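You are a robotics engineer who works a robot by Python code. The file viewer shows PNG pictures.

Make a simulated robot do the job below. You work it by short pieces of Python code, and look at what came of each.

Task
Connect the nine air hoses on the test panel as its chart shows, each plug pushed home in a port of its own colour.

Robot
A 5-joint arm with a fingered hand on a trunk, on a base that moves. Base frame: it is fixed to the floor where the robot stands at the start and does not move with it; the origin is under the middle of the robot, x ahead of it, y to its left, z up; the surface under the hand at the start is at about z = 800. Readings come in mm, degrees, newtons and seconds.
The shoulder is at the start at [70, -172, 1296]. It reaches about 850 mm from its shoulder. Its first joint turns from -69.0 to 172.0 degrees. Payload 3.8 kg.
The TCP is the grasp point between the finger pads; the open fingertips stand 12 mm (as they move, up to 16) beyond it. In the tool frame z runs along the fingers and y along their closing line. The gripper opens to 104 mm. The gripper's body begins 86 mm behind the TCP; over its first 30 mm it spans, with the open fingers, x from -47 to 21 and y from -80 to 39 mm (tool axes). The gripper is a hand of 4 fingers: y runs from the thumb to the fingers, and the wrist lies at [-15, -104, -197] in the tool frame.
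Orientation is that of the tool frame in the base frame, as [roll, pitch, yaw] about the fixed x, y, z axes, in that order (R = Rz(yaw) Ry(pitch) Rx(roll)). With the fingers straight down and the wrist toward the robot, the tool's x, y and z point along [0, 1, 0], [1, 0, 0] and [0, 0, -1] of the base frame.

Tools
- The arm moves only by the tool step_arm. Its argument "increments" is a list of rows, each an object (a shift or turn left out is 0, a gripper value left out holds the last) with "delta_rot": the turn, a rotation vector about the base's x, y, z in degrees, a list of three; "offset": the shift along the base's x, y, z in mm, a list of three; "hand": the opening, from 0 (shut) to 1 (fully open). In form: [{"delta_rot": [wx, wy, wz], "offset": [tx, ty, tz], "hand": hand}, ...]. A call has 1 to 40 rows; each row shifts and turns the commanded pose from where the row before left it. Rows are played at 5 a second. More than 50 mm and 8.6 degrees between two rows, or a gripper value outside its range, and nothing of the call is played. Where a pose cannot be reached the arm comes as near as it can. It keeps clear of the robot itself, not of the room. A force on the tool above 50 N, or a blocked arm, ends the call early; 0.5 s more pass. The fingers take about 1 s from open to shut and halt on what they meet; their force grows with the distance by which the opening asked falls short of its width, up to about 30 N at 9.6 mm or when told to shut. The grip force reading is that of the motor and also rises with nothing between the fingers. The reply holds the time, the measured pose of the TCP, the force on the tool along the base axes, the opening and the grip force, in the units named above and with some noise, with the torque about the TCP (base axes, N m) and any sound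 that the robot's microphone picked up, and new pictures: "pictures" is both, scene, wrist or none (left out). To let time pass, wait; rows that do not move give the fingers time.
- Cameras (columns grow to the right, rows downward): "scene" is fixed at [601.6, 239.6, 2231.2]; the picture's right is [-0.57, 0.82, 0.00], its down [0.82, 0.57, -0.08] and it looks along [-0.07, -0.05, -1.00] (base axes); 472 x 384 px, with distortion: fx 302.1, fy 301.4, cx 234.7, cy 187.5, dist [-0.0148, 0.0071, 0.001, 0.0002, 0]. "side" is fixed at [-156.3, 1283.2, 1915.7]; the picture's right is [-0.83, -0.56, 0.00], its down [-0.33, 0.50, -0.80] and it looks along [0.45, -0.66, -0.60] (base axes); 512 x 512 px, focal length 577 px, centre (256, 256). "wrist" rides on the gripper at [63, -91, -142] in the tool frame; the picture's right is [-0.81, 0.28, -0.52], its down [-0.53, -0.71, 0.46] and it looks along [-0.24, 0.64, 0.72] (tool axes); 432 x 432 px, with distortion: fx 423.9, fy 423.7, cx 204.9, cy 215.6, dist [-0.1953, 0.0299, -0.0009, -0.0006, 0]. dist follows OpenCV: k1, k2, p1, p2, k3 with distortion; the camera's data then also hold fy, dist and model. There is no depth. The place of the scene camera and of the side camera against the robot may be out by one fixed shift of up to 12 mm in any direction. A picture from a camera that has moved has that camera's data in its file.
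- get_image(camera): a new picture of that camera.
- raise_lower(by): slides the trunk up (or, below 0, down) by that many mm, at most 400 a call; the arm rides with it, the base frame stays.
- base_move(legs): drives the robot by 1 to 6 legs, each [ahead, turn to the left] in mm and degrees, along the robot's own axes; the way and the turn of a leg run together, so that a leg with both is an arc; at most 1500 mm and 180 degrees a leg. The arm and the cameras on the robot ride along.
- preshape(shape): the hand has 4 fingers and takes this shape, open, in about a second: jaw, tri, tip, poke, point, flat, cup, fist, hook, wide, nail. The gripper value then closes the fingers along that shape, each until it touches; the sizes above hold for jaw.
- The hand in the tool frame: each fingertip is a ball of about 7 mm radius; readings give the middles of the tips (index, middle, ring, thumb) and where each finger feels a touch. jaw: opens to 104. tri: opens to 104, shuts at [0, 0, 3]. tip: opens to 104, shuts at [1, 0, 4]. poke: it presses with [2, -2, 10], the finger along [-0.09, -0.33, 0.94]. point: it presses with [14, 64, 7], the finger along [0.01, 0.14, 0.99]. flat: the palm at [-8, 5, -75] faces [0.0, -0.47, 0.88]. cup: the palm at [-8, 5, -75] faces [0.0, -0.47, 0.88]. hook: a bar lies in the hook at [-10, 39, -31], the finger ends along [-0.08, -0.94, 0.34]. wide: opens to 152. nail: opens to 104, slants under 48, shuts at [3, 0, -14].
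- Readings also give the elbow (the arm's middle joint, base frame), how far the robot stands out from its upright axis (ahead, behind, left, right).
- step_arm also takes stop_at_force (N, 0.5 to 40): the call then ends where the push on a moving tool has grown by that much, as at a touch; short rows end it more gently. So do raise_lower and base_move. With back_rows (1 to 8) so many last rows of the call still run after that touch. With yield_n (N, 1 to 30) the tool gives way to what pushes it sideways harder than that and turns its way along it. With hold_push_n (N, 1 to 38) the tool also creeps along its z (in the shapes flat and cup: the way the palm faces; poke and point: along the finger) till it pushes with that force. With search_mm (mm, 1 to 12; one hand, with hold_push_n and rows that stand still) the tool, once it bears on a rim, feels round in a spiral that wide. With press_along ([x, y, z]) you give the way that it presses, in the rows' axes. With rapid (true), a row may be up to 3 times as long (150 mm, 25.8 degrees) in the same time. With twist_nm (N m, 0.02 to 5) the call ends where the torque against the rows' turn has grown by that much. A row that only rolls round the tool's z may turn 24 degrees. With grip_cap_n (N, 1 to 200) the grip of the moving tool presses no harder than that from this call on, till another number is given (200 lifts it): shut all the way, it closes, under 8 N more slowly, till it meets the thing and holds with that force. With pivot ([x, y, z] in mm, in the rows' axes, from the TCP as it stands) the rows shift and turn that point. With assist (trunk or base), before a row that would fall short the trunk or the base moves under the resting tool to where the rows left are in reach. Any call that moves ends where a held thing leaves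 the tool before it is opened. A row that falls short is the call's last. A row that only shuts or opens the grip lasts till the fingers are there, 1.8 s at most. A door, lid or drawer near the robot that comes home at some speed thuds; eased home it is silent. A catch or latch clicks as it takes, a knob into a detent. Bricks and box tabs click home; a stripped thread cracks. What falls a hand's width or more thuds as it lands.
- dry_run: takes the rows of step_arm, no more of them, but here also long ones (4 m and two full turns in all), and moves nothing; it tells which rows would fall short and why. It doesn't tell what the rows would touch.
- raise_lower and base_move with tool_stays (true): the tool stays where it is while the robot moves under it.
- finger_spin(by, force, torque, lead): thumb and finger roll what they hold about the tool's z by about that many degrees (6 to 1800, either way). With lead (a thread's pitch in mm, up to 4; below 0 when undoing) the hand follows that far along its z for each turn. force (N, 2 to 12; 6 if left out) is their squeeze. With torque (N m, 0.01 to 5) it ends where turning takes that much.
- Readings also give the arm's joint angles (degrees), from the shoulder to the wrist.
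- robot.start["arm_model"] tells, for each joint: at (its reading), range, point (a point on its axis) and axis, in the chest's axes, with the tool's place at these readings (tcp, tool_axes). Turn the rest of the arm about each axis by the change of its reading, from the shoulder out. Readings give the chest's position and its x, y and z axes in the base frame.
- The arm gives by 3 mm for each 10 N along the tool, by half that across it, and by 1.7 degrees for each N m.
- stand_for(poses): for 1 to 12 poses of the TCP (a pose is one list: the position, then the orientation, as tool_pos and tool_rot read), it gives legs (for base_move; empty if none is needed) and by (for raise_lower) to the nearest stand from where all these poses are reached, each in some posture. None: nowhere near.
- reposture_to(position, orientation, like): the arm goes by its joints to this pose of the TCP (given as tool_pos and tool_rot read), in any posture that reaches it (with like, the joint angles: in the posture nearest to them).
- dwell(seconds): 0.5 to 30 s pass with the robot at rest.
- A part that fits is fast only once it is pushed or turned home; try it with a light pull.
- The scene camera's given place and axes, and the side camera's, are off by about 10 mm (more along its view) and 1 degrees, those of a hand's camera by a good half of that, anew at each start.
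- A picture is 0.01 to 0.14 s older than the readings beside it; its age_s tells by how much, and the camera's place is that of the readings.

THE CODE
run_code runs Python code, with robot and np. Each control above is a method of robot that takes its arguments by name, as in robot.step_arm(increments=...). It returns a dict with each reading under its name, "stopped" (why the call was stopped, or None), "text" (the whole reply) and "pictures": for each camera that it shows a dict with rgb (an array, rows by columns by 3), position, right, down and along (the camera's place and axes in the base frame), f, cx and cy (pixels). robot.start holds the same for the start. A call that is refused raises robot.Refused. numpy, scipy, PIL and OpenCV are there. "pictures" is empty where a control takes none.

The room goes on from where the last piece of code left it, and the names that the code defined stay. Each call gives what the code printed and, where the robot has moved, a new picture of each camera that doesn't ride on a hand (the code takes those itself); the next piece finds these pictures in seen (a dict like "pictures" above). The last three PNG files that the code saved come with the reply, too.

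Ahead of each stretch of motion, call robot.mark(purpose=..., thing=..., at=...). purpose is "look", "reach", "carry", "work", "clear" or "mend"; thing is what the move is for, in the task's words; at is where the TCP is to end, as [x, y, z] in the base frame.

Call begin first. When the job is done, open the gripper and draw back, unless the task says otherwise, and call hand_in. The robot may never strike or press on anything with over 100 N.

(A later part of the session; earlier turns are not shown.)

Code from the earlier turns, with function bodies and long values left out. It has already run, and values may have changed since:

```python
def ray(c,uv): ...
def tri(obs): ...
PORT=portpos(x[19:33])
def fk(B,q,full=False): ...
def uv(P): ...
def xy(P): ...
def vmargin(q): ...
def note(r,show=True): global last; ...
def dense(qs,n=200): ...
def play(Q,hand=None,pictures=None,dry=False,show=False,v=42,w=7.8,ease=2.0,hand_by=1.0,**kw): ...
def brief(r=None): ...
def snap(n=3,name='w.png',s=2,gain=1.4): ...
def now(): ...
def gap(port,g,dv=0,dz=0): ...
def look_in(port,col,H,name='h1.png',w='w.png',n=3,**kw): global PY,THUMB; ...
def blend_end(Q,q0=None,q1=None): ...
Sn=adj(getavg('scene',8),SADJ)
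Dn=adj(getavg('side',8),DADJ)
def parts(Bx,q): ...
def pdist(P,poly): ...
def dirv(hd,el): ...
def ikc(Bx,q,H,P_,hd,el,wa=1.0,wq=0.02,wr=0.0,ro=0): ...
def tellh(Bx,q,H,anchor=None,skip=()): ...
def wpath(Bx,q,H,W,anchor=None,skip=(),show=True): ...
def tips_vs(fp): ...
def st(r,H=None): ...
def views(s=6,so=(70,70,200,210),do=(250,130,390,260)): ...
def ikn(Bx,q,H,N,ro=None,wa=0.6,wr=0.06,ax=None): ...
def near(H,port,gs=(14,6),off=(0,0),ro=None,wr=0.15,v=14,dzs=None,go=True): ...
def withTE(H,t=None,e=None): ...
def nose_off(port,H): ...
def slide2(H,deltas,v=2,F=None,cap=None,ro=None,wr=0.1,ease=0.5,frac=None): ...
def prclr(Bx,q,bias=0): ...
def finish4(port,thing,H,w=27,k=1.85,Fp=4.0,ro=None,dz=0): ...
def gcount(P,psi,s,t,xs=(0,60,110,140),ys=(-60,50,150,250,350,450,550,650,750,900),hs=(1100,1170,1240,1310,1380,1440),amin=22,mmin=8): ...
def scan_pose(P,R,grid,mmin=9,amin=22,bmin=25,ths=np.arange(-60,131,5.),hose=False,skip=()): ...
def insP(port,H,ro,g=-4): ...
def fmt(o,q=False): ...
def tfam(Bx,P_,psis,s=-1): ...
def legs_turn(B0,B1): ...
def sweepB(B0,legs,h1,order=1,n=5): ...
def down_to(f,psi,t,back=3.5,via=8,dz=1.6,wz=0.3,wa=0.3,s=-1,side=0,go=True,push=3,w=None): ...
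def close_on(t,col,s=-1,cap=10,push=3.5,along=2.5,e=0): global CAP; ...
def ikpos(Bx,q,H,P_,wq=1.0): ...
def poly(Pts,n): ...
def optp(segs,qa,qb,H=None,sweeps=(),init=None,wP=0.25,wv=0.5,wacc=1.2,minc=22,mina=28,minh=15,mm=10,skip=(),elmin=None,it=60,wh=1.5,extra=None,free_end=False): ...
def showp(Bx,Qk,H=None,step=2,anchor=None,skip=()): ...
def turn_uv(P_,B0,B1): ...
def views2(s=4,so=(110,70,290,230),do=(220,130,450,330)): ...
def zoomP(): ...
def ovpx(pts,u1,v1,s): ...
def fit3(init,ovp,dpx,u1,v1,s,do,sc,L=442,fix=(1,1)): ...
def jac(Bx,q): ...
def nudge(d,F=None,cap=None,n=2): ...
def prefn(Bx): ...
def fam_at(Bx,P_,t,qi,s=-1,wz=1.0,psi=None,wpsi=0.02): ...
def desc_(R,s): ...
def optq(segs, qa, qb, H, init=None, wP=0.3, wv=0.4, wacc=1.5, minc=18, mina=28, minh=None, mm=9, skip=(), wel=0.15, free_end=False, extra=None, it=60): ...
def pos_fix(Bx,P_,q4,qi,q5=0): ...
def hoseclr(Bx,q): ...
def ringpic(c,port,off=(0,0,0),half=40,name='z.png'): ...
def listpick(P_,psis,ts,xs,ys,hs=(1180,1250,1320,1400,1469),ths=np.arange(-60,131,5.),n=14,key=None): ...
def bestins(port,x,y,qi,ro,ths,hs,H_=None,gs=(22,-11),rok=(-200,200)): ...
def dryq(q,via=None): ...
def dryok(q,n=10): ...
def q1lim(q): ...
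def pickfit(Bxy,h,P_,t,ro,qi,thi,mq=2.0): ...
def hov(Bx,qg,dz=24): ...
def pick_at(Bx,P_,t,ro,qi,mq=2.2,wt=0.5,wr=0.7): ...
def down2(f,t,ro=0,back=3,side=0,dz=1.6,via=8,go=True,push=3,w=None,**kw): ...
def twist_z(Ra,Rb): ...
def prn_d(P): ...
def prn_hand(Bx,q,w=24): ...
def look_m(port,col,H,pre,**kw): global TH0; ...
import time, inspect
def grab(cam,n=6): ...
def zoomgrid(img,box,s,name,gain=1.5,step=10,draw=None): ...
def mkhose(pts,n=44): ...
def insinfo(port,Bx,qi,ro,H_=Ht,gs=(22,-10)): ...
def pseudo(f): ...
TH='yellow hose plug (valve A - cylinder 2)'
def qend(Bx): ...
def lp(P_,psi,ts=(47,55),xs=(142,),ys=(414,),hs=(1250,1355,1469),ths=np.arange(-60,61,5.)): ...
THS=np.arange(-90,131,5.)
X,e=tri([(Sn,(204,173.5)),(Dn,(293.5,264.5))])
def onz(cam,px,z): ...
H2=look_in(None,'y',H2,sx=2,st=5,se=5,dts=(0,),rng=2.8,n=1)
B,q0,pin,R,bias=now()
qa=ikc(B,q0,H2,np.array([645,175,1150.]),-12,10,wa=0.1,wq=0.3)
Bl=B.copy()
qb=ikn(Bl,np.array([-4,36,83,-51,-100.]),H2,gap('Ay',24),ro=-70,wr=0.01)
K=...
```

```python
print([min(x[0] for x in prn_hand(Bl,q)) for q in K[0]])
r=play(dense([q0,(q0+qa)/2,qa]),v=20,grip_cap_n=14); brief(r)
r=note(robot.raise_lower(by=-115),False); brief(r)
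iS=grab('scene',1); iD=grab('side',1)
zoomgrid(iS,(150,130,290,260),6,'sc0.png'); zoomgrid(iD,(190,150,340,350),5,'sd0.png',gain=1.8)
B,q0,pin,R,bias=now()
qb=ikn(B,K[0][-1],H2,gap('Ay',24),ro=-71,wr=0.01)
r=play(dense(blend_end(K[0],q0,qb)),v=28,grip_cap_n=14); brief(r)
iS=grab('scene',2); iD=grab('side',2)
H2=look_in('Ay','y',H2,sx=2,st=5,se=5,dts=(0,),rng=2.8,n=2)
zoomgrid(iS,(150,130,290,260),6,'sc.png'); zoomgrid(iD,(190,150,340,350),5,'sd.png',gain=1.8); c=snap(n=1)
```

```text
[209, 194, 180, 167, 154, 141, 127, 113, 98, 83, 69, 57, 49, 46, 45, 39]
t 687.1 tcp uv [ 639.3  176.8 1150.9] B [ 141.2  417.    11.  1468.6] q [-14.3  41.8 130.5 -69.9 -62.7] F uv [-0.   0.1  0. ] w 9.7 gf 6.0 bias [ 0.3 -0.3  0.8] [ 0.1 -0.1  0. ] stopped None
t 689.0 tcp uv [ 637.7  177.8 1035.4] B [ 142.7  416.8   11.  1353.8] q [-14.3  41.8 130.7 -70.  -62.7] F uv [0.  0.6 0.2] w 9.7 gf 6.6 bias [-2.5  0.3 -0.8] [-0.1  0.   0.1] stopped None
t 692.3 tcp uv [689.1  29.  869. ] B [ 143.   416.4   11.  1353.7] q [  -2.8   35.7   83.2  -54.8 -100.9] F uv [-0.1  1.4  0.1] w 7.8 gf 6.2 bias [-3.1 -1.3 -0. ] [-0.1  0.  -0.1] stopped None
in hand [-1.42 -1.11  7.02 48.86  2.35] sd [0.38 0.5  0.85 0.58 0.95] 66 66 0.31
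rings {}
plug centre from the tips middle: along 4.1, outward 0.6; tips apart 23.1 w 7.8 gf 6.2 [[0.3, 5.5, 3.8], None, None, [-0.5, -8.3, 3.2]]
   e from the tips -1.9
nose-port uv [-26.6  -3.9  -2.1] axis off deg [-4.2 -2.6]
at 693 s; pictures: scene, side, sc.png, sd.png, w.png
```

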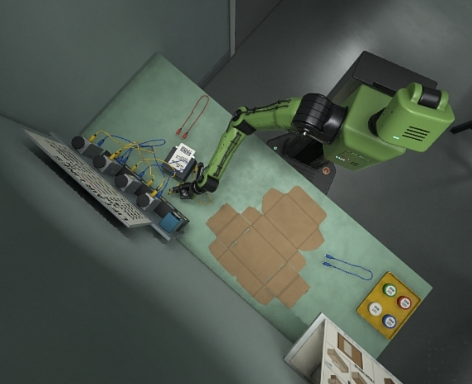

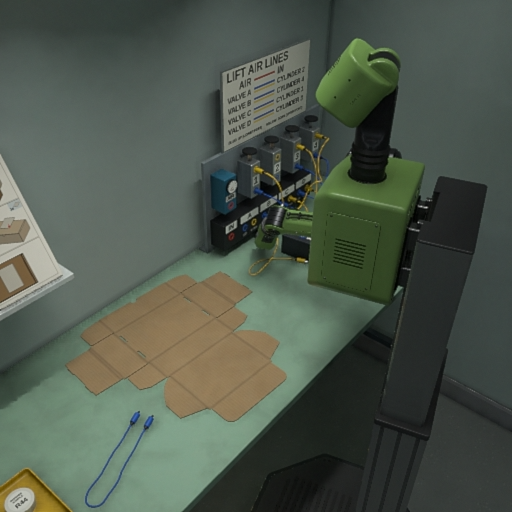

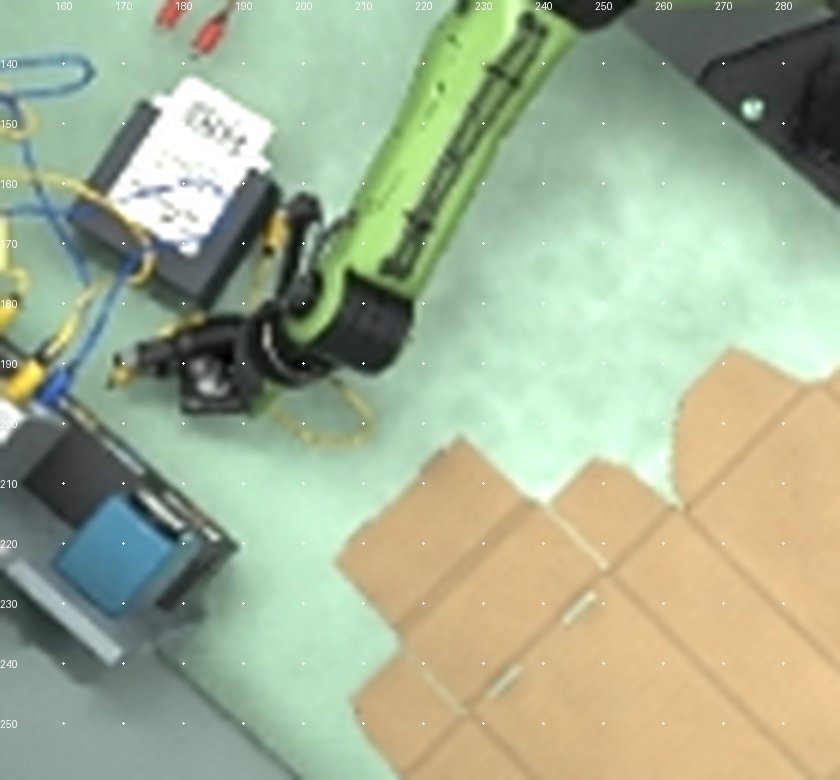

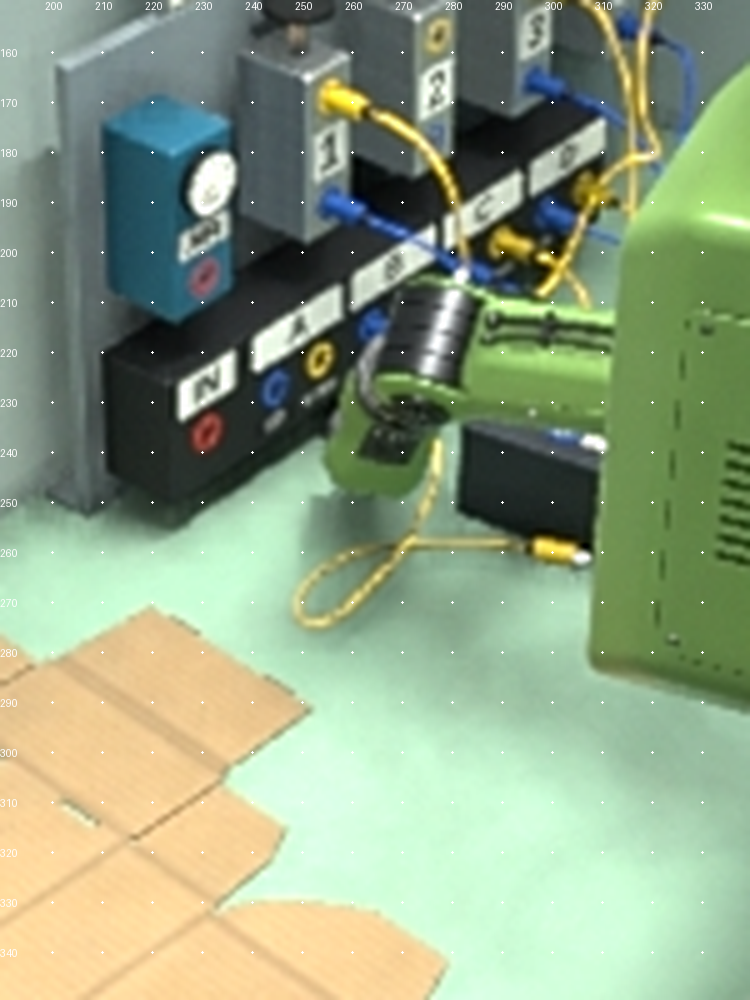

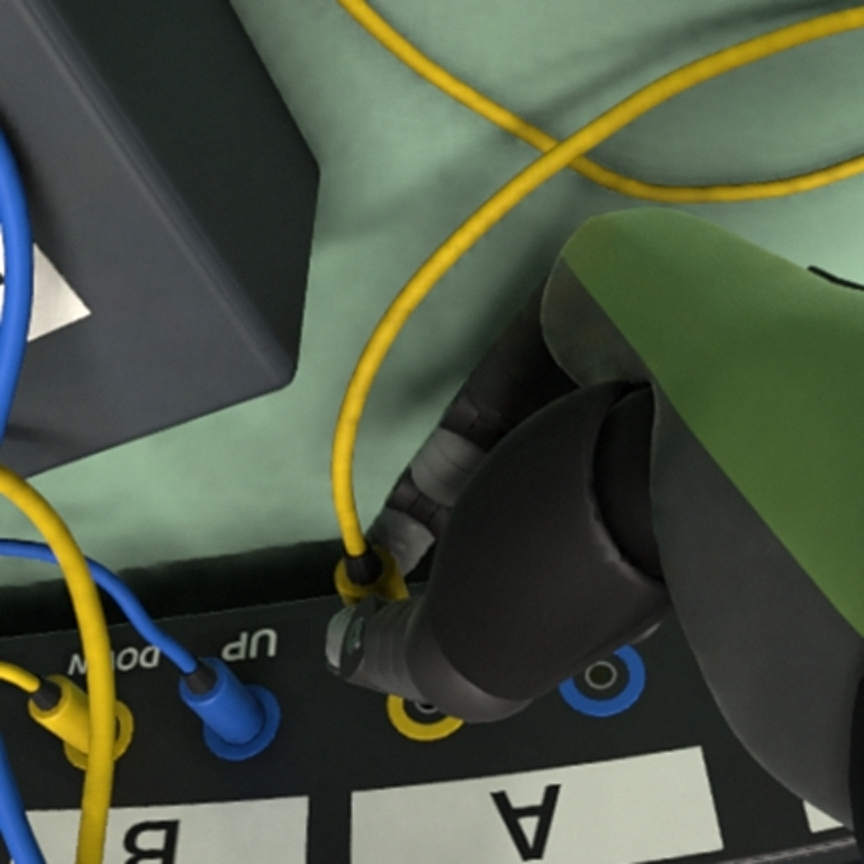

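View /workdir/runs/start0/sd0.png

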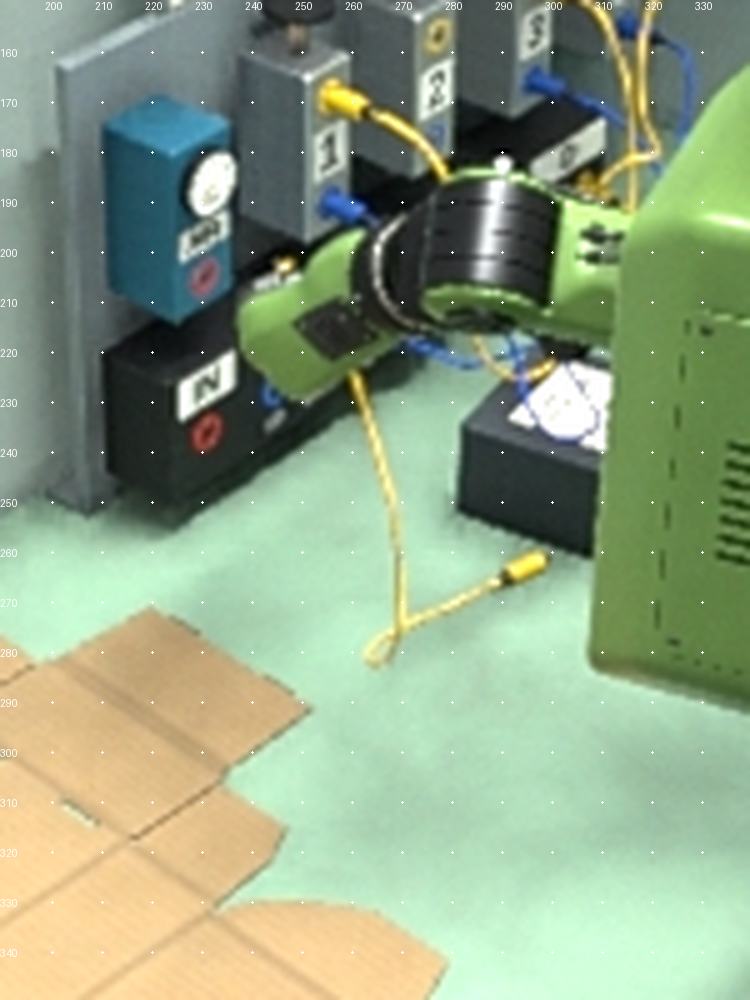

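View /workdir/runs/start0/sc0.png

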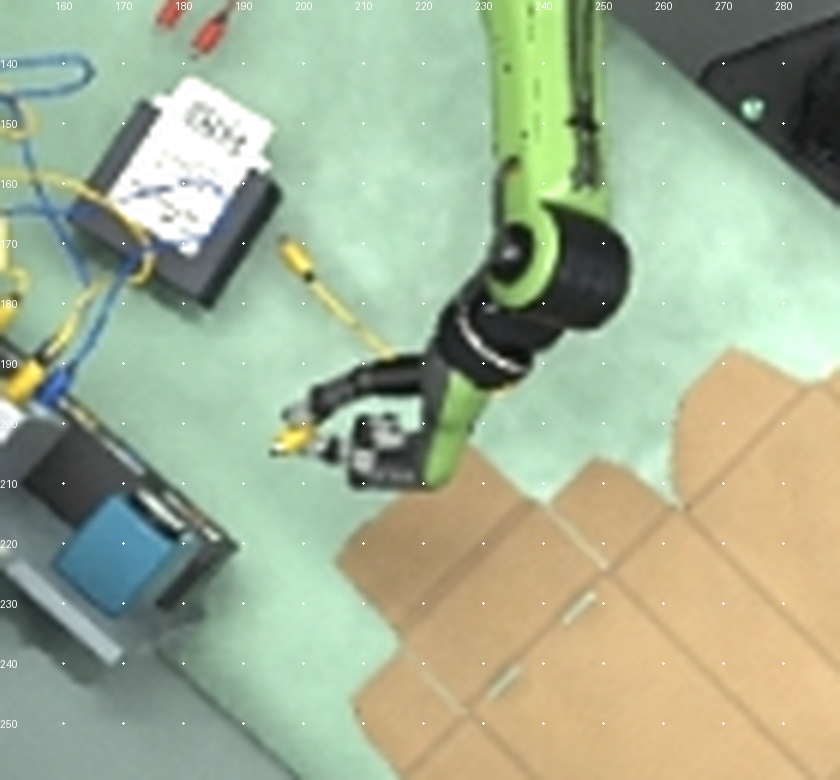

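```python
a=onz(Dn,(295.5,258.8),807); b=onz(Dn,(305,260.3),807); print(a,b,np.degrees(np.arctan2(*(b-a)[[1,0]])))
a2=onz(Sn,(194.6,170.8),807); b2=onz(Sn,(196,165.5),807); print(a2,b2)
for px in ((211,198),(204,203),(196,198),(192,178)): print(onz(Sn,px,802).round())
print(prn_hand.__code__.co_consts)
Pt=(a+b)/2
for psi in (170,185,-160,-145):
    o=lp(Pt[:2],psi,ts=(50,58),xs=(96,142,180),ys=(265,414,520),ths=THS)
    o=[e for e in o if e[3][1]>=q1lim(e[3])+2]
    for e in o[:3]: print(psi,e[1],e[2].round(),e[3].round(),'m %.0f'%e[4],prn_hand(e[2],e[3]))
```

```text
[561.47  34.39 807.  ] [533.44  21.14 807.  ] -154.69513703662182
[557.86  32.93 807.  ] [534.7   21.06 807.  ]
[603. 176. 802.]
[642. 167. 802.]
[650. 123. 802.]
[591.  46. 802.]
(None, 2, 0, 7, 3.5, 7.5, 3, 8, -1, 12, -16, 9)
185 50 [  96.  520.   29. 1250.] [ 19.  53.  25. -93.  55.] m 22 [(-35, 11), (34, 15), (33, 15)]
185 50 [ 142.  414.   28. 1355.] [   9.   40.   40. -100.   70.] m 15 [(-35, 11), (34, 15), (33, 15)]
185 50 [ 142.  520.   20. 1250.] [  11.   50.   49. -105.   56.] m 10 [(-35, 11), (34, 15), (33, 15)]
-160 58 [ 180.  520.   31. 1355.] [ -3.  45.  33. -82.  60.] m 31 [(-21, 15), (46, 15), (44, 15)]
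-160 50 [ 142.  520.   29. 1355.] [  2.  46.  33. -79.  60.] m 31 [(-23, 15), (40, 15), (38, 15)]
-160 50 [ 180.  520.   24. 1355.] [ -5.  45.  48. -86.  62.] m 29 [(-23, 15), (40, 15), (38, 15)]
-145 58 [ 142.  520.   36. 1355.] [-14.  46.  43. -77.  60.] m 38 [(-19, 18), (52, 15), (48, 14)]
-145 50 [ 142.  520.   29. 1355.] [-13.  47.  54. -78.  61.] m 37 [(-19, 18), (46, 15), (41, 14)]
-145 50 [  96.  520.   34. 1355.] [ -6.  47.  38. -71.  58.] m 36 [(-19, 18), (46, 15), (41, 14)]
at 693 s; pictures: none, as the robot has not moved
```

```python
B,q0,pin,R,bias=now()
Bh=B.copy(); Bh[3]=1484
for P_ in ((655,170,1200),(665,175,1205),(650,165,1195)):
    for hd,el in ((-12,10),(0,0)):
        qa=ikc(Bh,np.array([-14,45,132,-78,-65.]),H2,np.array(P_,float),hd,el,wa=0.1,wq=0.15); print(tellh(Bh,qa,H2),'m %.0f'%vmargin(qa[None])[0])
```

```text
[ 655.  170. 1200.] hd -13 el 18 roll -40 q [-11.  43. 133. -75. -66.] [124, 312, 85] {} m 11
[ 655.  170. 1200.] hd -9 el 19 roll -43 q [-12.  44. 133. -74. -69.] [124, 311, 85] {} m 11
[ 665.  175. 1205.] hd -13 el 20 roll -38 q [ -9.  42. 132. -74. -66.] [123, 308, 85] {} m 12
[ 665.  175. 1205.] hd -9 el 20 roll -41 q [-10.  43. 132. -73. -69.] [122, 308, 85] {} m 12
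[ 650.  165. 1195.] hd -13 el 17 roll -42 q [-11.  43. 133. -76. -66.] [122, 311, 85] {} m 11
[ 650.  165. 1195.] hd -9 el 18 roll -45 q [-13.  44. 133. -75. -69.] [122, 311, 85] {} m 11
at 693 s; pictures: none, as the robot has not moved
```

```python
qa=np.array([-11.5,43,132.5,-74,-67.])
Qu=blend_end(K[0][::-1].copy(),q0,K[0][0]); Qu=np.vstack([Qu[:-3],[(Qu[-4]+qa)/2+np.array([-1,0,0.5,0.5,0])],[qa]])
print([tellh(B,q,H2)[:20] for q in Qu[::2]],dryok(qa)[0])
robot.mark(purpose='mend',thing=TH,at=[float(round(x)) for x in xy(np.array([655,170,1200.]))])
r=play(dense(Qu),v=32,grip_cap_n=14); brief(r)
r=note(robot.raise_lower(by=129),False); brief(r)
iS=grab('scene',1); iD=grab('side',1)
H2=look_in(None,'y',H2,sx=2,st=5,se=5,dts=(0,),rng=2.8,n=1)
zoomgrid(iS,(150,130,290,260),6,'sc.png'); zoomgrid(iD,(190,150,340,350),5,'sd.png',gain=1.8)
```

```text
['[698.  26. 869.] hd ', '[679.  57. 871.] hd ', '[662.  90. 876.] hd ', '[650. 122. 889.] hd ', '[643. 148. 911.] hd ', '[641. 164. 943.] hd ', '[642. 171. 979.] hd ', '[ 654.  171. 1065.] '] True
t 695.1 tcp uv [ 646.6  174.9 1065. ] B [ 142.9  416.5   11.  1353.7] q [-11.7  43.2 132.6 -73.9 -66.7] F uv [0.2 0.4 0. ] w 7.5 gf 6.4 bias [-1.5  0.1  0.7] [-0.   0.1  0. ] stopped None
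t 697.4 tcp uv [ 646.8  173.5 1193.2] B [ 141.8  415.9   11.  1479.7] q [-11.6  43.3 132.8 -74.3 -66.6] F uv [ 0.1  0.9 -0.8] w 6.6 gf 6.3 bias [-0.  -0.4  1.5] [-0.  0.  0.] stopped None
in hand [-1.75 -0.64  7.75 43.69 -0.72] sd [0.39 0.5  0.85 0.64 1.01] 62 62 0.21
rings {'IN': ([0.1, 2.2], 12.33, 31), 'AIR': ([0.1, 1.8], 11.85, 48)}
plug centre from the tips middle: along 5.0, outward 0.6; tips apart 23.7 w 6.6 gf 6.3 [[0.1, 5.9, 3.5], None, None, [0.5, -7.3, 3.7]]
   e from the tips -2.4
at 698 s; pictures: scene, side, h1.png, sc.png, sd.png
```

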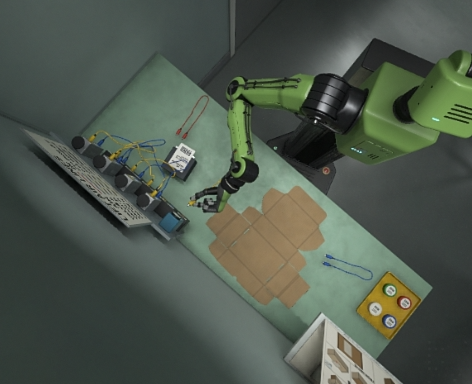

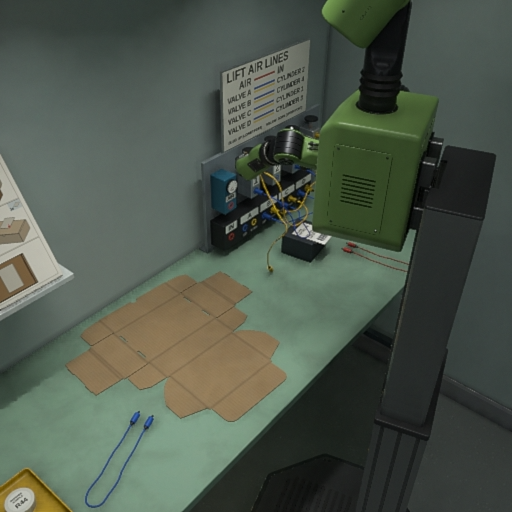

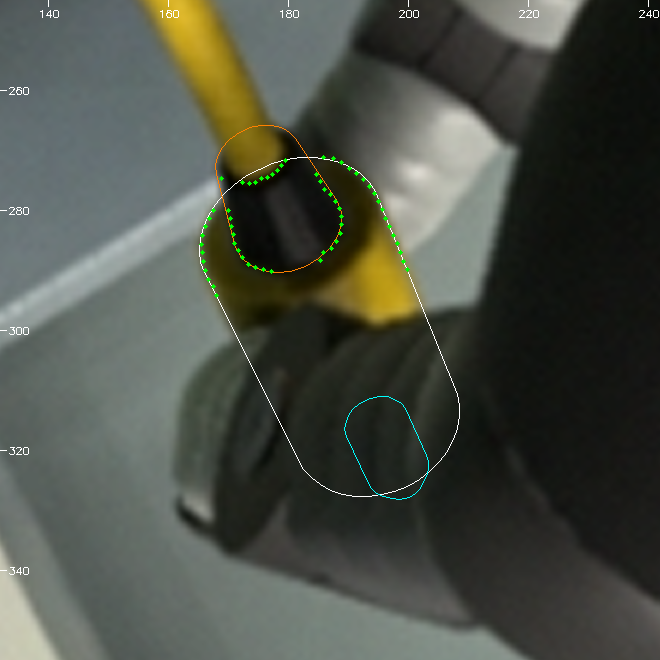

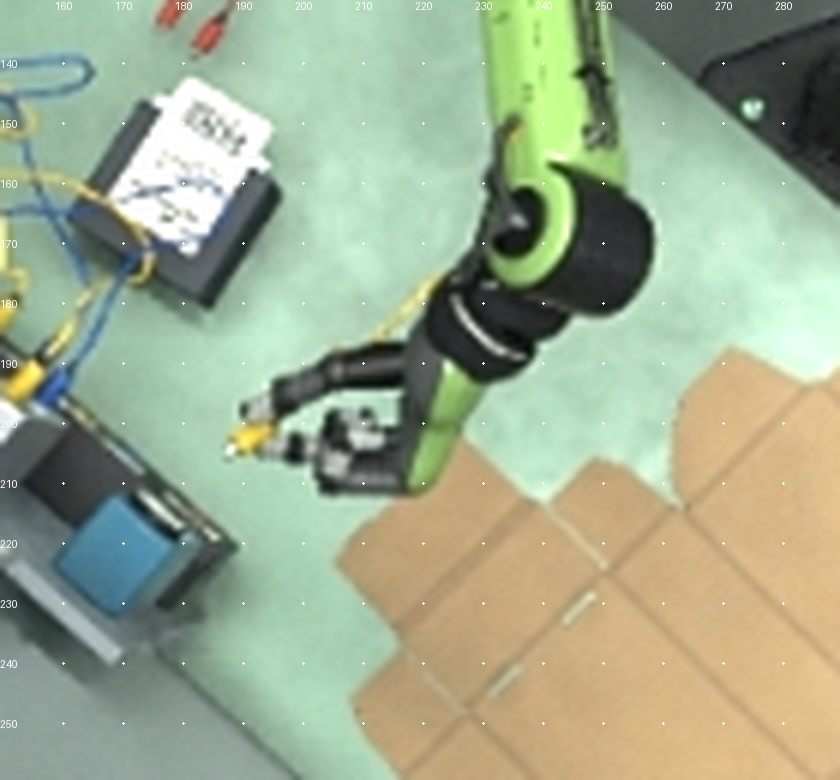

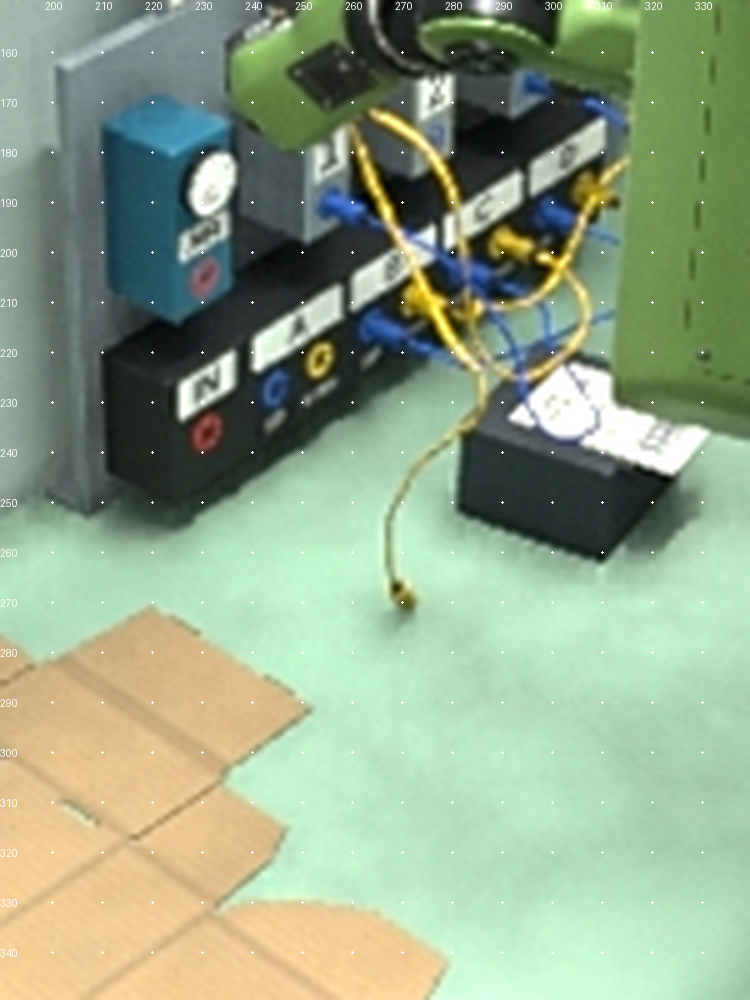

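```python
for px in ((271,271),(269,267),(267,255),(272,243),(284,234),(286,226),(275,208)):
    print(px,[onz(Dn,px,z).round().tolist() for z in (800,830,870,920,970,1020,1080)])
iD=grab('side',6); zoomgrid(iD,(250,215,300,290),14,'sd.png',gain=1.6)
iS=grab('scene',6); zoomgrid(iS,(190,160,240,215),16,'sc.png')
c=snap(n=2)
```

```text
(271, 271) [[587.0, 128.0, 800.0], [564.0, 159.0, 830.0], [533.0, 199.0, 870.0], [494.0, 250.0, 920.0], [456.0, 301.0, 970.0], [417.0, 352.0, 1020.0], [370.0, 412.0, 1080.0]]
(269, 267) [[605.0, 116.0, 800.0], [581.0, 147.0, 830.0], [550.0, 188.0, 870.0], [510.0, 239.0, 920.0], [471.0, 291.0, 970.0], [431.0, 342.0, 1020.0], [384.0, 403.0, 1080.0]]
(267, 255) [[650.0, 70.0, 800.0], [625.0, 102.0, 830.0], [592.0, 145.0, 870.0], [550.0, 198.0, 920.0], [509.0, 252.0, 970.0], [467.0, 305.0, 1020.0], [417.0, 369.0, 1080.0]]
(272, 243) [[680.0, 6.0, 800.0], [654.0, 40.0, 830.0], [620.0, 85.0, 870.0], [577.0, 141.0, 920.0], [534.0, 198.0, 970.0], [491.0, 254.0, 1020.0], [439.0, 321.0, 1080.0]]
(284, 234) [[681.0, -62.0, 800.0], [656.0, -27.0, 830.0], [621.0, 21.0, 870.0], [578.0, 80.0, 920.0], [535.0, 139.0, 970.0], [492.0, 199.0, 1020.0], [441.0, 270.0, 1080.0]]
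(286, 226) [[706.0, -106.0, 800.0], [680.0, -69.0, 830.0], [645.0, -20.0, 870.0], [600.0, 41.0, 920.0], [556.0, 102.0, 970.0], [512.0, 163.0, 1020.0], [459.0, 237.0, 1080.0]]
(275, 208) [[809.0, -175.0, 800.0], [780.0, -136.0, 830.0], [741.0, -85.0, 870.0], [692.0, -20.0, 920.0], [644.0, 44.0, 970.0], [595.0, 108.0, 1020.0], [537.0, 185.0, 1080.0]]
at 698 s; pictures: sd.png, sc.png, w.png
```

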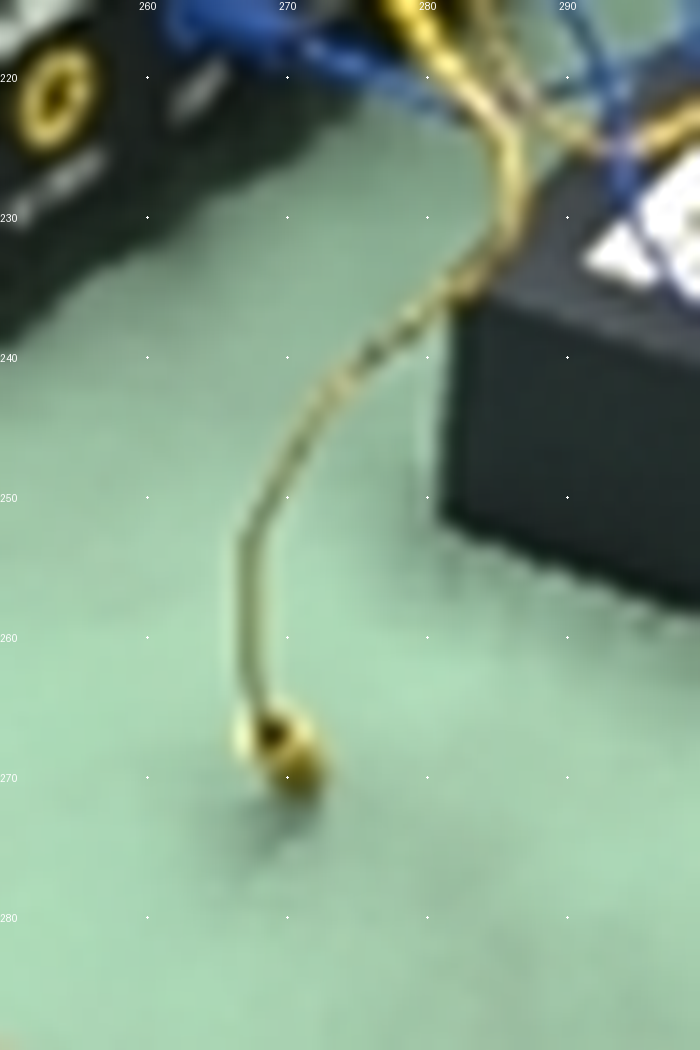

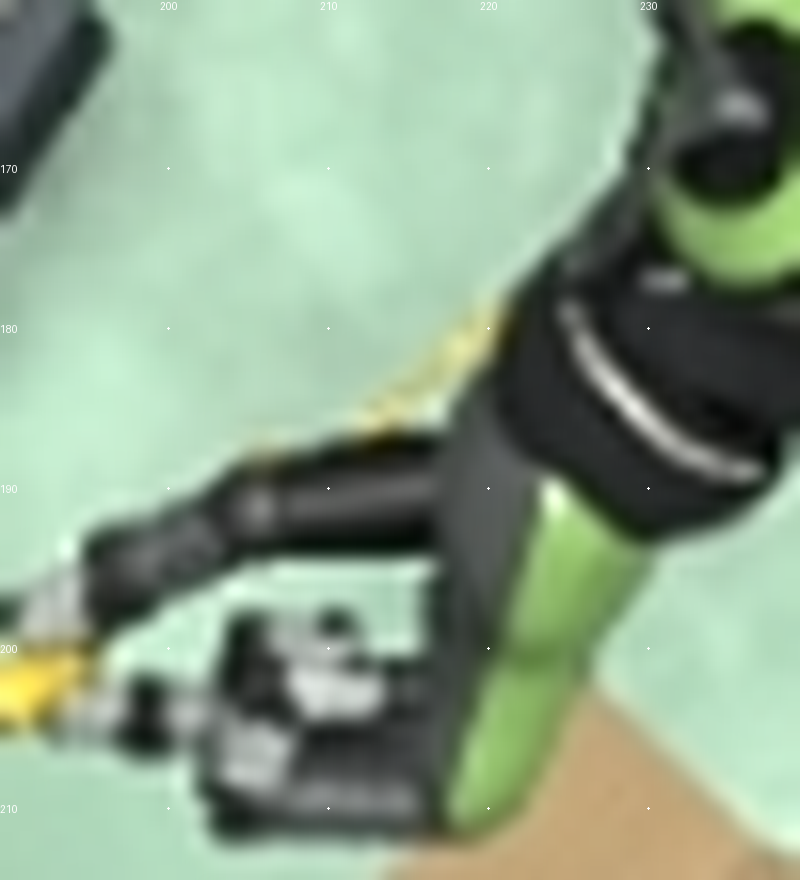

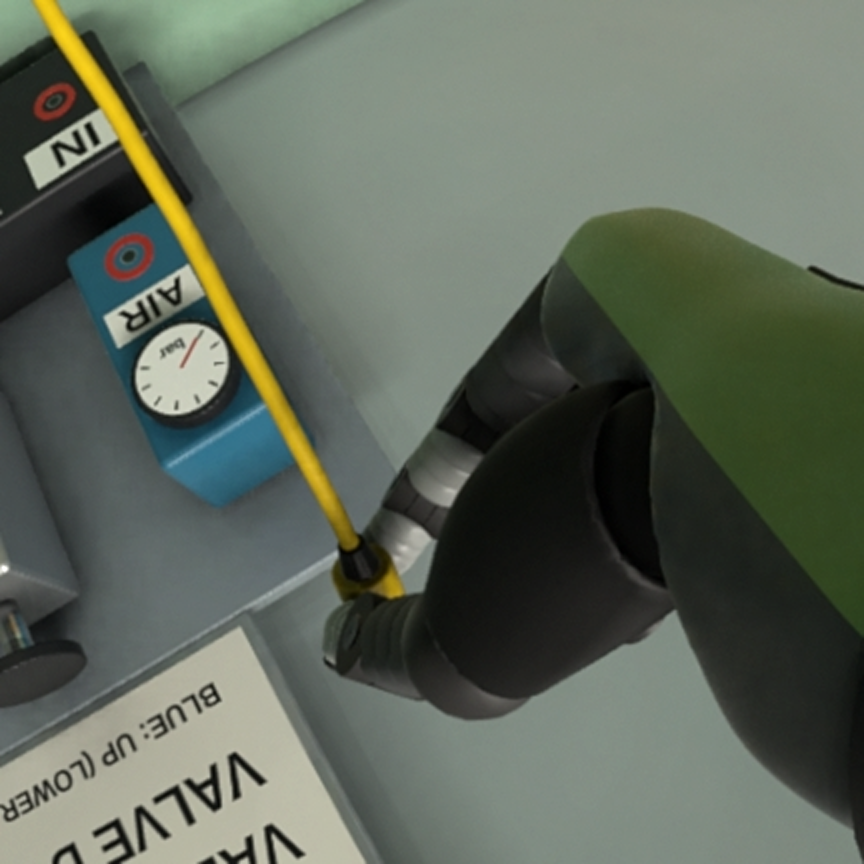

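```python
B,q0,pin,R,bias=now()
qa=ikc(B,q0,H2,np.array([655,72,1085.]),-3,5,wa=0.15,wq=0.1); print(tellh(B,qa,H2))
Ka=optq([(B,poly([(654,171,1195),(655,125,1193),(655,88,1175),(655,74,1135),(655,72,1085)],12))],q0,qa,H2,None,wP=1.0,minh=22,minc=22)
for q in Ka[0]: print(tellh(B,q,H2))
r=play(dense(Ka[0]),v=16,grip_cap_n=14); brief(r)
iS=grab('scene',2); iD=grab('side',2)
zoomgrid(iS,(150,130,290,260),6,'sc.png'); zoomgrid(iD,(190,150,340,350),5,'sd.png',gain=1.8)
```

```text
[ 655.   72. 1085.] hd -7 el 11 roll -62 q [-14.  43. 111. -69. -78.] [70, 216, 51] {}
cost 127
[ 653.  169. 1192.] hd -9 el 24 roll -41 q [-12.  43. 133. -74. -67.] [119, 308, 85] {}
[ 654.  155. 1195.] hd -7 el 23 roll -46 q [-12.  45. 132. -76. -69.] [119, 305, 85] {}
[ 655.  139. 1195.] hd -5 el 22 roll -51 q [-12.  47. 131. -78. -72.] [118, 300, 85] {}
[ 655.  122. 1192.] hd -4 el 20 roll -56 q [-12.  49. 129. -79. -74.] [115, 293, 85] {}
[ 655.  106. 1187.] hd -3 el 18 roll -60 q [-13.  50. 127. -80. -76.] [111, 285, 85] {}
[ 655.   92. 1179.] hd -3 el 16 roll -63 q [-13.  50. 125. -80. -77.] [102, 275, 85] {}
[ 655.   82. 1166.] hd -4 el 15 roll -65 q [-13.  50. 123. -79. -78.] [92, 264, 85] {}
[ 655.   77. 1151.] hd -4 el 13 roll -66 q [-13.  49. 121. -78. -79.] [84, 253, 85] {}
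[ 655.   74. 1134.] hd -5 el 13 roll -65 q [-14.  47. 118. -76. -79.] [80, 243, 79] {}
[ 655.   73. 1117.] hd -5 el 12 roll -64 q [-14.  46. 116. -73. -79.] [77, 233, 68] {}
[ 655.   72. 1101.] hd -6 el 12 roll -63 q [-14.  44. 114. -71. -79.] [73, 225, 61] {}
[ 655.   72. 1085.] hd -7 el 11 roll -62 q [-14.  43. 111. -69. -78.] [70, 216, 51] {}
t 701.0 tcp uv [ 648.5   77.7 1088.1] B [ 141.5  416.2   11.  1479.7] q [-13.9  43.5 111.7 -68.5 -78.3] F uv [-0.2  0.6 -0.6] w 6.5 gf 5.9 bias [0.2 1.2 1. ] [ 0.1  0.  -0.2] stopped None
at 701 s; pictures: scene, side, sc.png, sd.png
```

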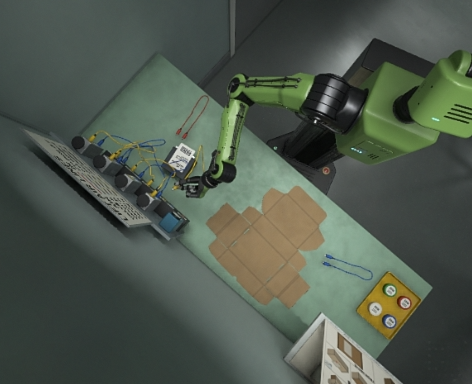

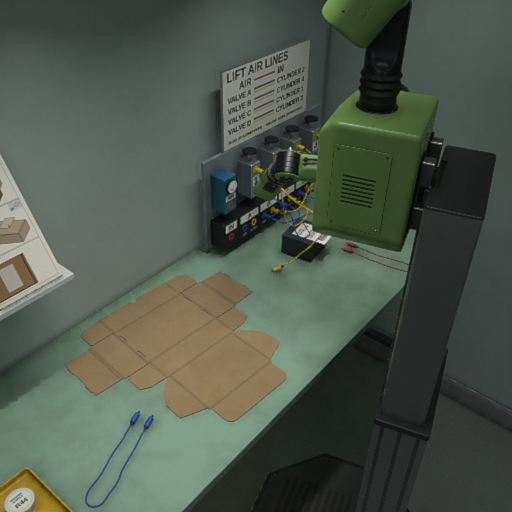

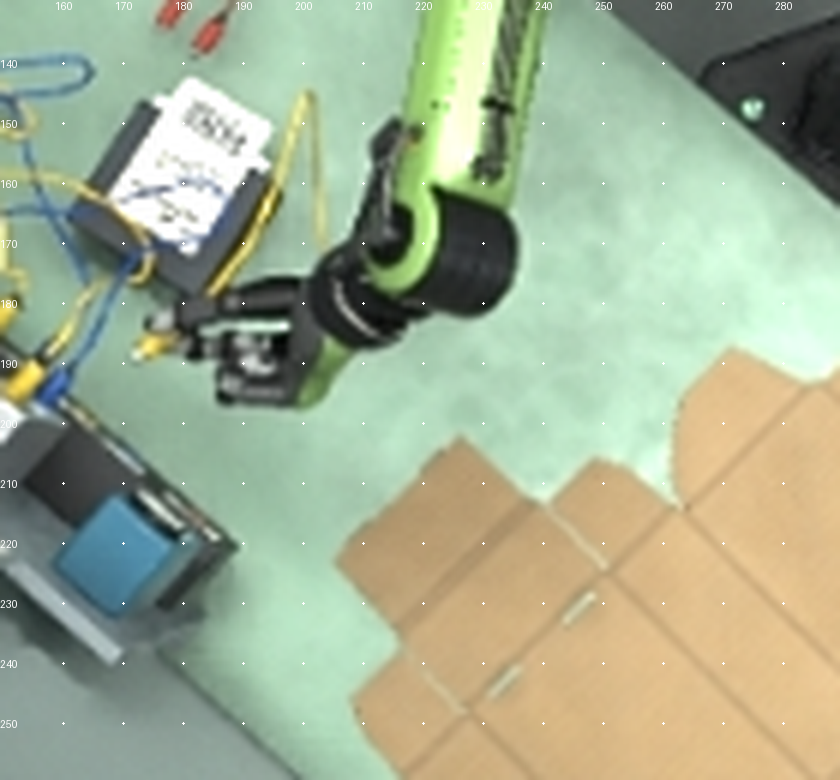

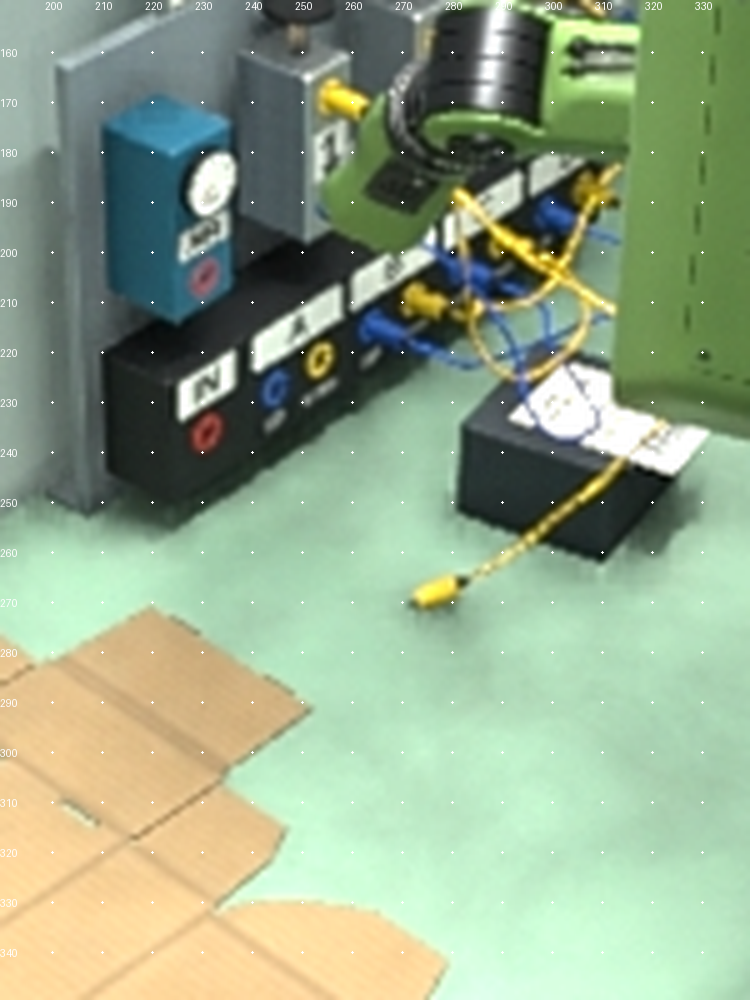

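```python
B,q0,pin,R,bias=now()
qa=ikc(B,q0,H2,np.array([660,108,1015.]),-5,3,wa=0.15,wq=0.1); print(tellh(B,qa,H2))
robot.mark(purpose='carry',thing=TH,at=[float(round(x)) for x in PORT['Ay']])
r=play(dense([q0,ikc(B,(q0+qa)/2,H2,np.array([657,97,1052.]),-6,7,wa=0.05,wq=0.3),qa]),v=18,grip_cap_n=14); brief(r)
r=note(robot.raise_lower(by=-120),False); brief(r)
iS=grab('scene',1); iD=grab('side',1)
H2=look_in('Ay','y',H2,sx=2,st=5,se=5,dts=(0,),rng=2.8,n=1)
zoomgrid(iS,(150,130,290,260),6,'sc.png'); zoomgrid(iD,(190,150,340,350),5,'sd.png',gain=1.8); c=snap(n=1)
```

```text
[ 660.  108. 1015.] hd -7 el 7 roll -57 q [ -9.  32. 102. -63. -85.] [50, 183, 72] {}
t 702.9 tcp uv [ 652.1  114.6 1015.8] B [ 141.5  416.    11.  1479.7] q [ -8.7  31.8 101.6 -63.1 -85.6] F uv [-0.2 -0.  -0.2] w 8.9 gf 5.9 bias [-1.5  0.8  0.2] [ 0.   0.  -0.1] stopped None
t 705.1 tcp uv [651.9 113.1 896.3] B [ 140.7  417.3   11.  1363.5] q [ -8.8  31.7 101.1 -62.6 -85.6] F uv [ 0.6  1.2 -1.1] w 9.0 gf 6.6 bias [-0.2 -1.2  0.1] [ 0.1 -0.1  0.1] stopped None
in hand [-1.88 -1.12  6.98 45.07  1.47] sd [0.38 0.49 0.83 0.74 0.72] 73 73 0.25
rings {'Ay': ([0.2, -0.0], 11.84, 48)}
plug centre from the tips middle: along 4.4, outward 1.1; tips apart 24.2 w 9.0 gf 6.6 [[1.2, 5.6, 4.1], None, None, [0.2, -8.3, 2.6]]
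   e from the tips 0.2
nose-port uv [-65.   78.5  27.4] axis off deg [-7.5  4.2]
at 705 s; pictures: scene, side, sc.png, sd.png, w.png
```

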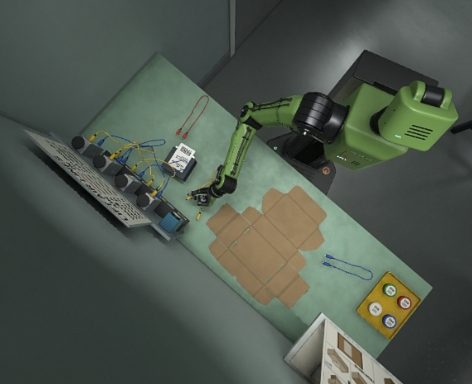

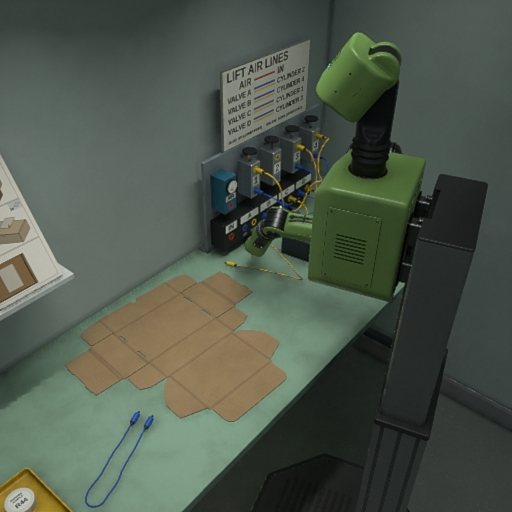

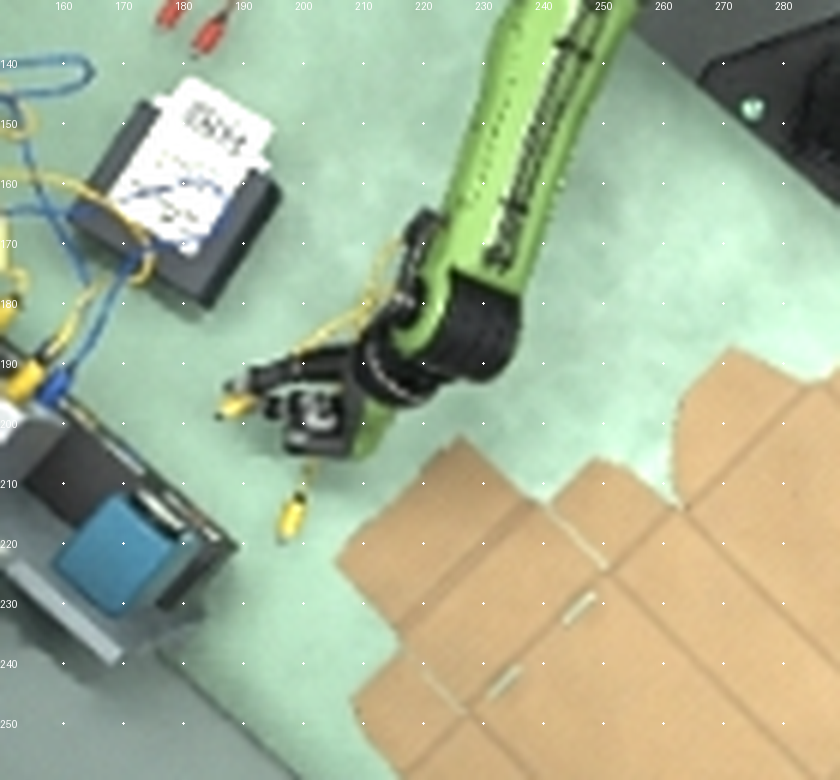

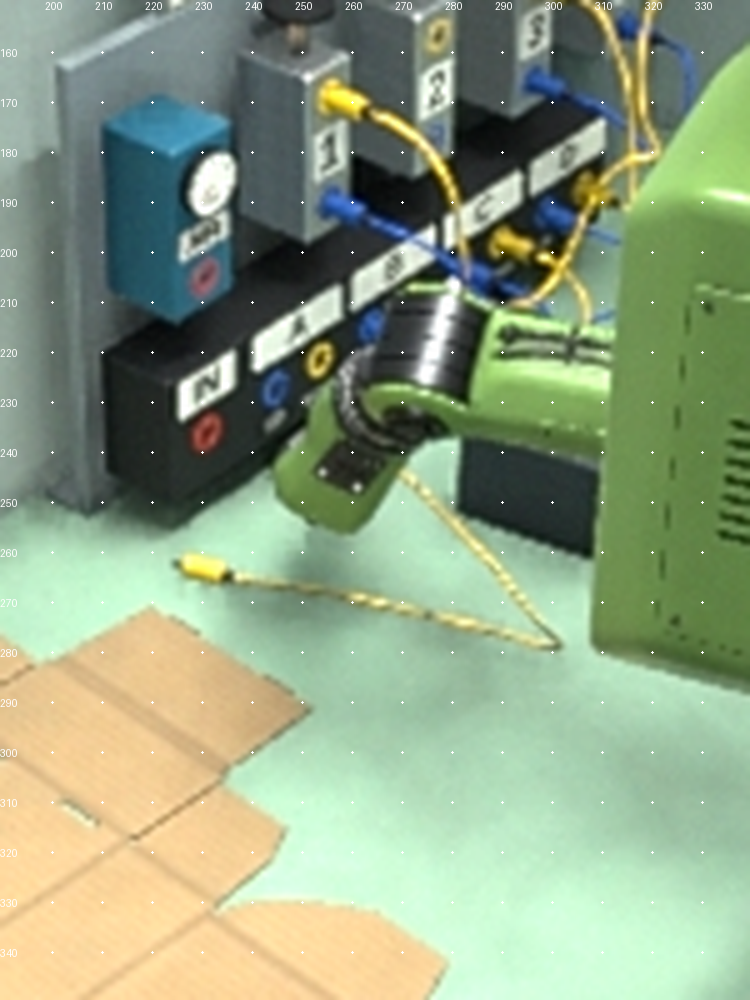

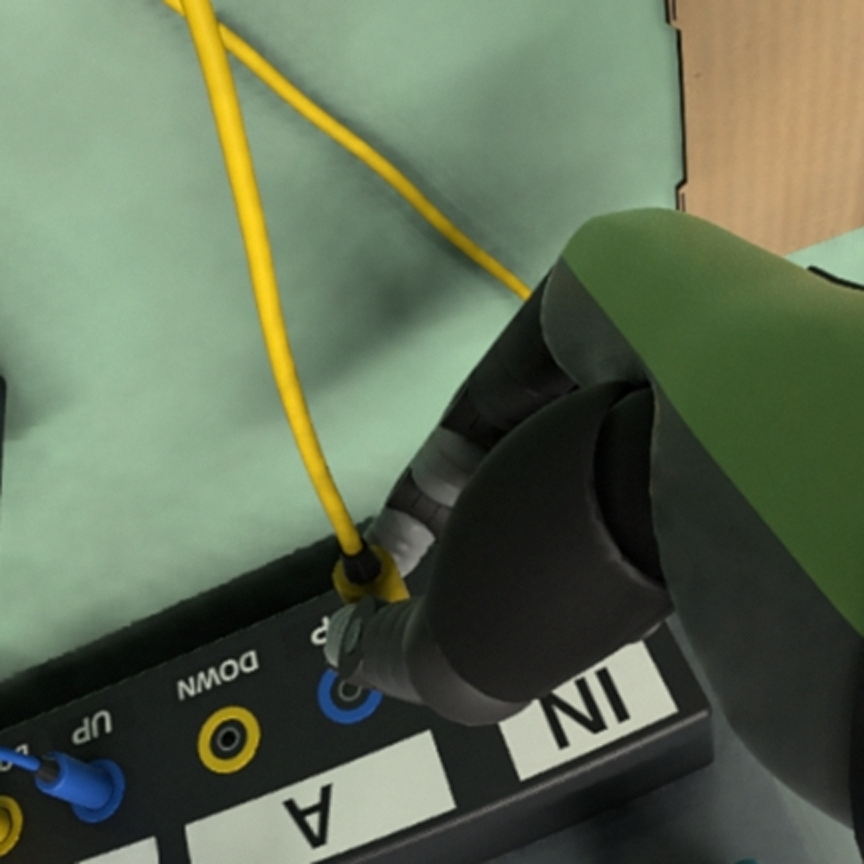

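```python
B,q0,pin,R,bias=now()
print(onz(Dn,(225,262),807),onz(Dn,(235,264.5),807),onz(Dn,(301,278.5),805),onz(Sn,(189,220.7),903))
qs=[q0]
for P_,hd in (((650,75,882),-3),((648,45,874),2),((660,30,871),2),((697,28,870),0)):
    q=ikc(B,qs[-1],H2,np.array(P_,float),hd,0,wa=0.5,wq=0.02); qs.append(q)
    print(tellh(B,q,H2),prn_hand(B,q),hoseclr(B,q))
```

```text
[722.89 193.49 807.  ] [689.93 182.74 807.  ] [489.75 102.72 805.  ] [738.1  177.86 903.  ]
[650.  75. 882.] hd -3 el 0 roll -66 q [-10.  34.  97. -61. -93.] [35, 163, 53] {} [(42, 19), (136, 6), (124, 6)] {}
[648.  45. 874.] hd 2 el -0 roll -70 q [-14.  38.  94. -54. -95.] [8, 137, 30] {} [(19, 19), (104, 6), (95, 0)] {}
[660.  30. 871.] hd 2 el 0 roll -72 q [-11.  38.  89. -52. -97.] [7, 125, 21] {'printer_hand': 15} [(16, 12), (93, 6), (85, 6)] {}
[697.  28. 870.] hd 0 el 0 roll -72 q [  -3.   35.   81.  -52. -101.] [24, 121, 35] {'printer_hand': 29} [(39, 11), (95, 6), (88, 6)] {}
at 705 s; pictures: none, as the robot has not moved
```

```python
qs=[q0]
for P_,hd in (((652,76,882),-3),((654,46,874),2),((668,31,871),2),((697,28,870),0)):
    q=ikc(B,qs[-1],H2,np.array(P_,float),hd,0,wa=0.5,wq=0.02); qs.append(q)
r=play(dense(qs),v=20,grip_cap_n=14); brief(r)
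iS=grab('scene',1); iD=grab('side',1)
H2=look_in('Ay','y',H2,sx=2,st=5,se=5,dts=(0,),rng=2.8,n=2)
zoomgrid(iS,(150,130,290,260),6,'sc.png'); zoomgrid(iD,(190,150,340,350),5,'sd.png',gain=1.8); c=snap(n=1)
```

```text
t 707.2 tcp uv [691.8  32.5 869.5] B [ 140.7  417.3   11.  1363.5] q [  -2.8   35.2   81.5  -51.9 -100.9] F uv [-0.8  0.1 -0.4] w 8.7 gf 6.0 bias [ 0.6  0.1 -0.9] [ 0.   0.  -0.1] stopped None
in hand [-1.6  -1.    7.11 47.91  1.6 ] sd [0.37 0.49 0.84 0.55 0.89] 75 75 0.26
rings {}
plug centre from the tips middle: along 4.4, outward 1.2; tips apart 24.2 w 8.7 gf 6.0 [[0.6, 5.9, 4.2], None, None, [-0.2, -8.3, 3.2]]
   e from the tips 0.0
nose-port uv [-24.8  -0.4  -0.7] axis off deg [-2.8 -0.8]
at 707 s; pictures: scene, side, sc.png, sd.png, w.png
```

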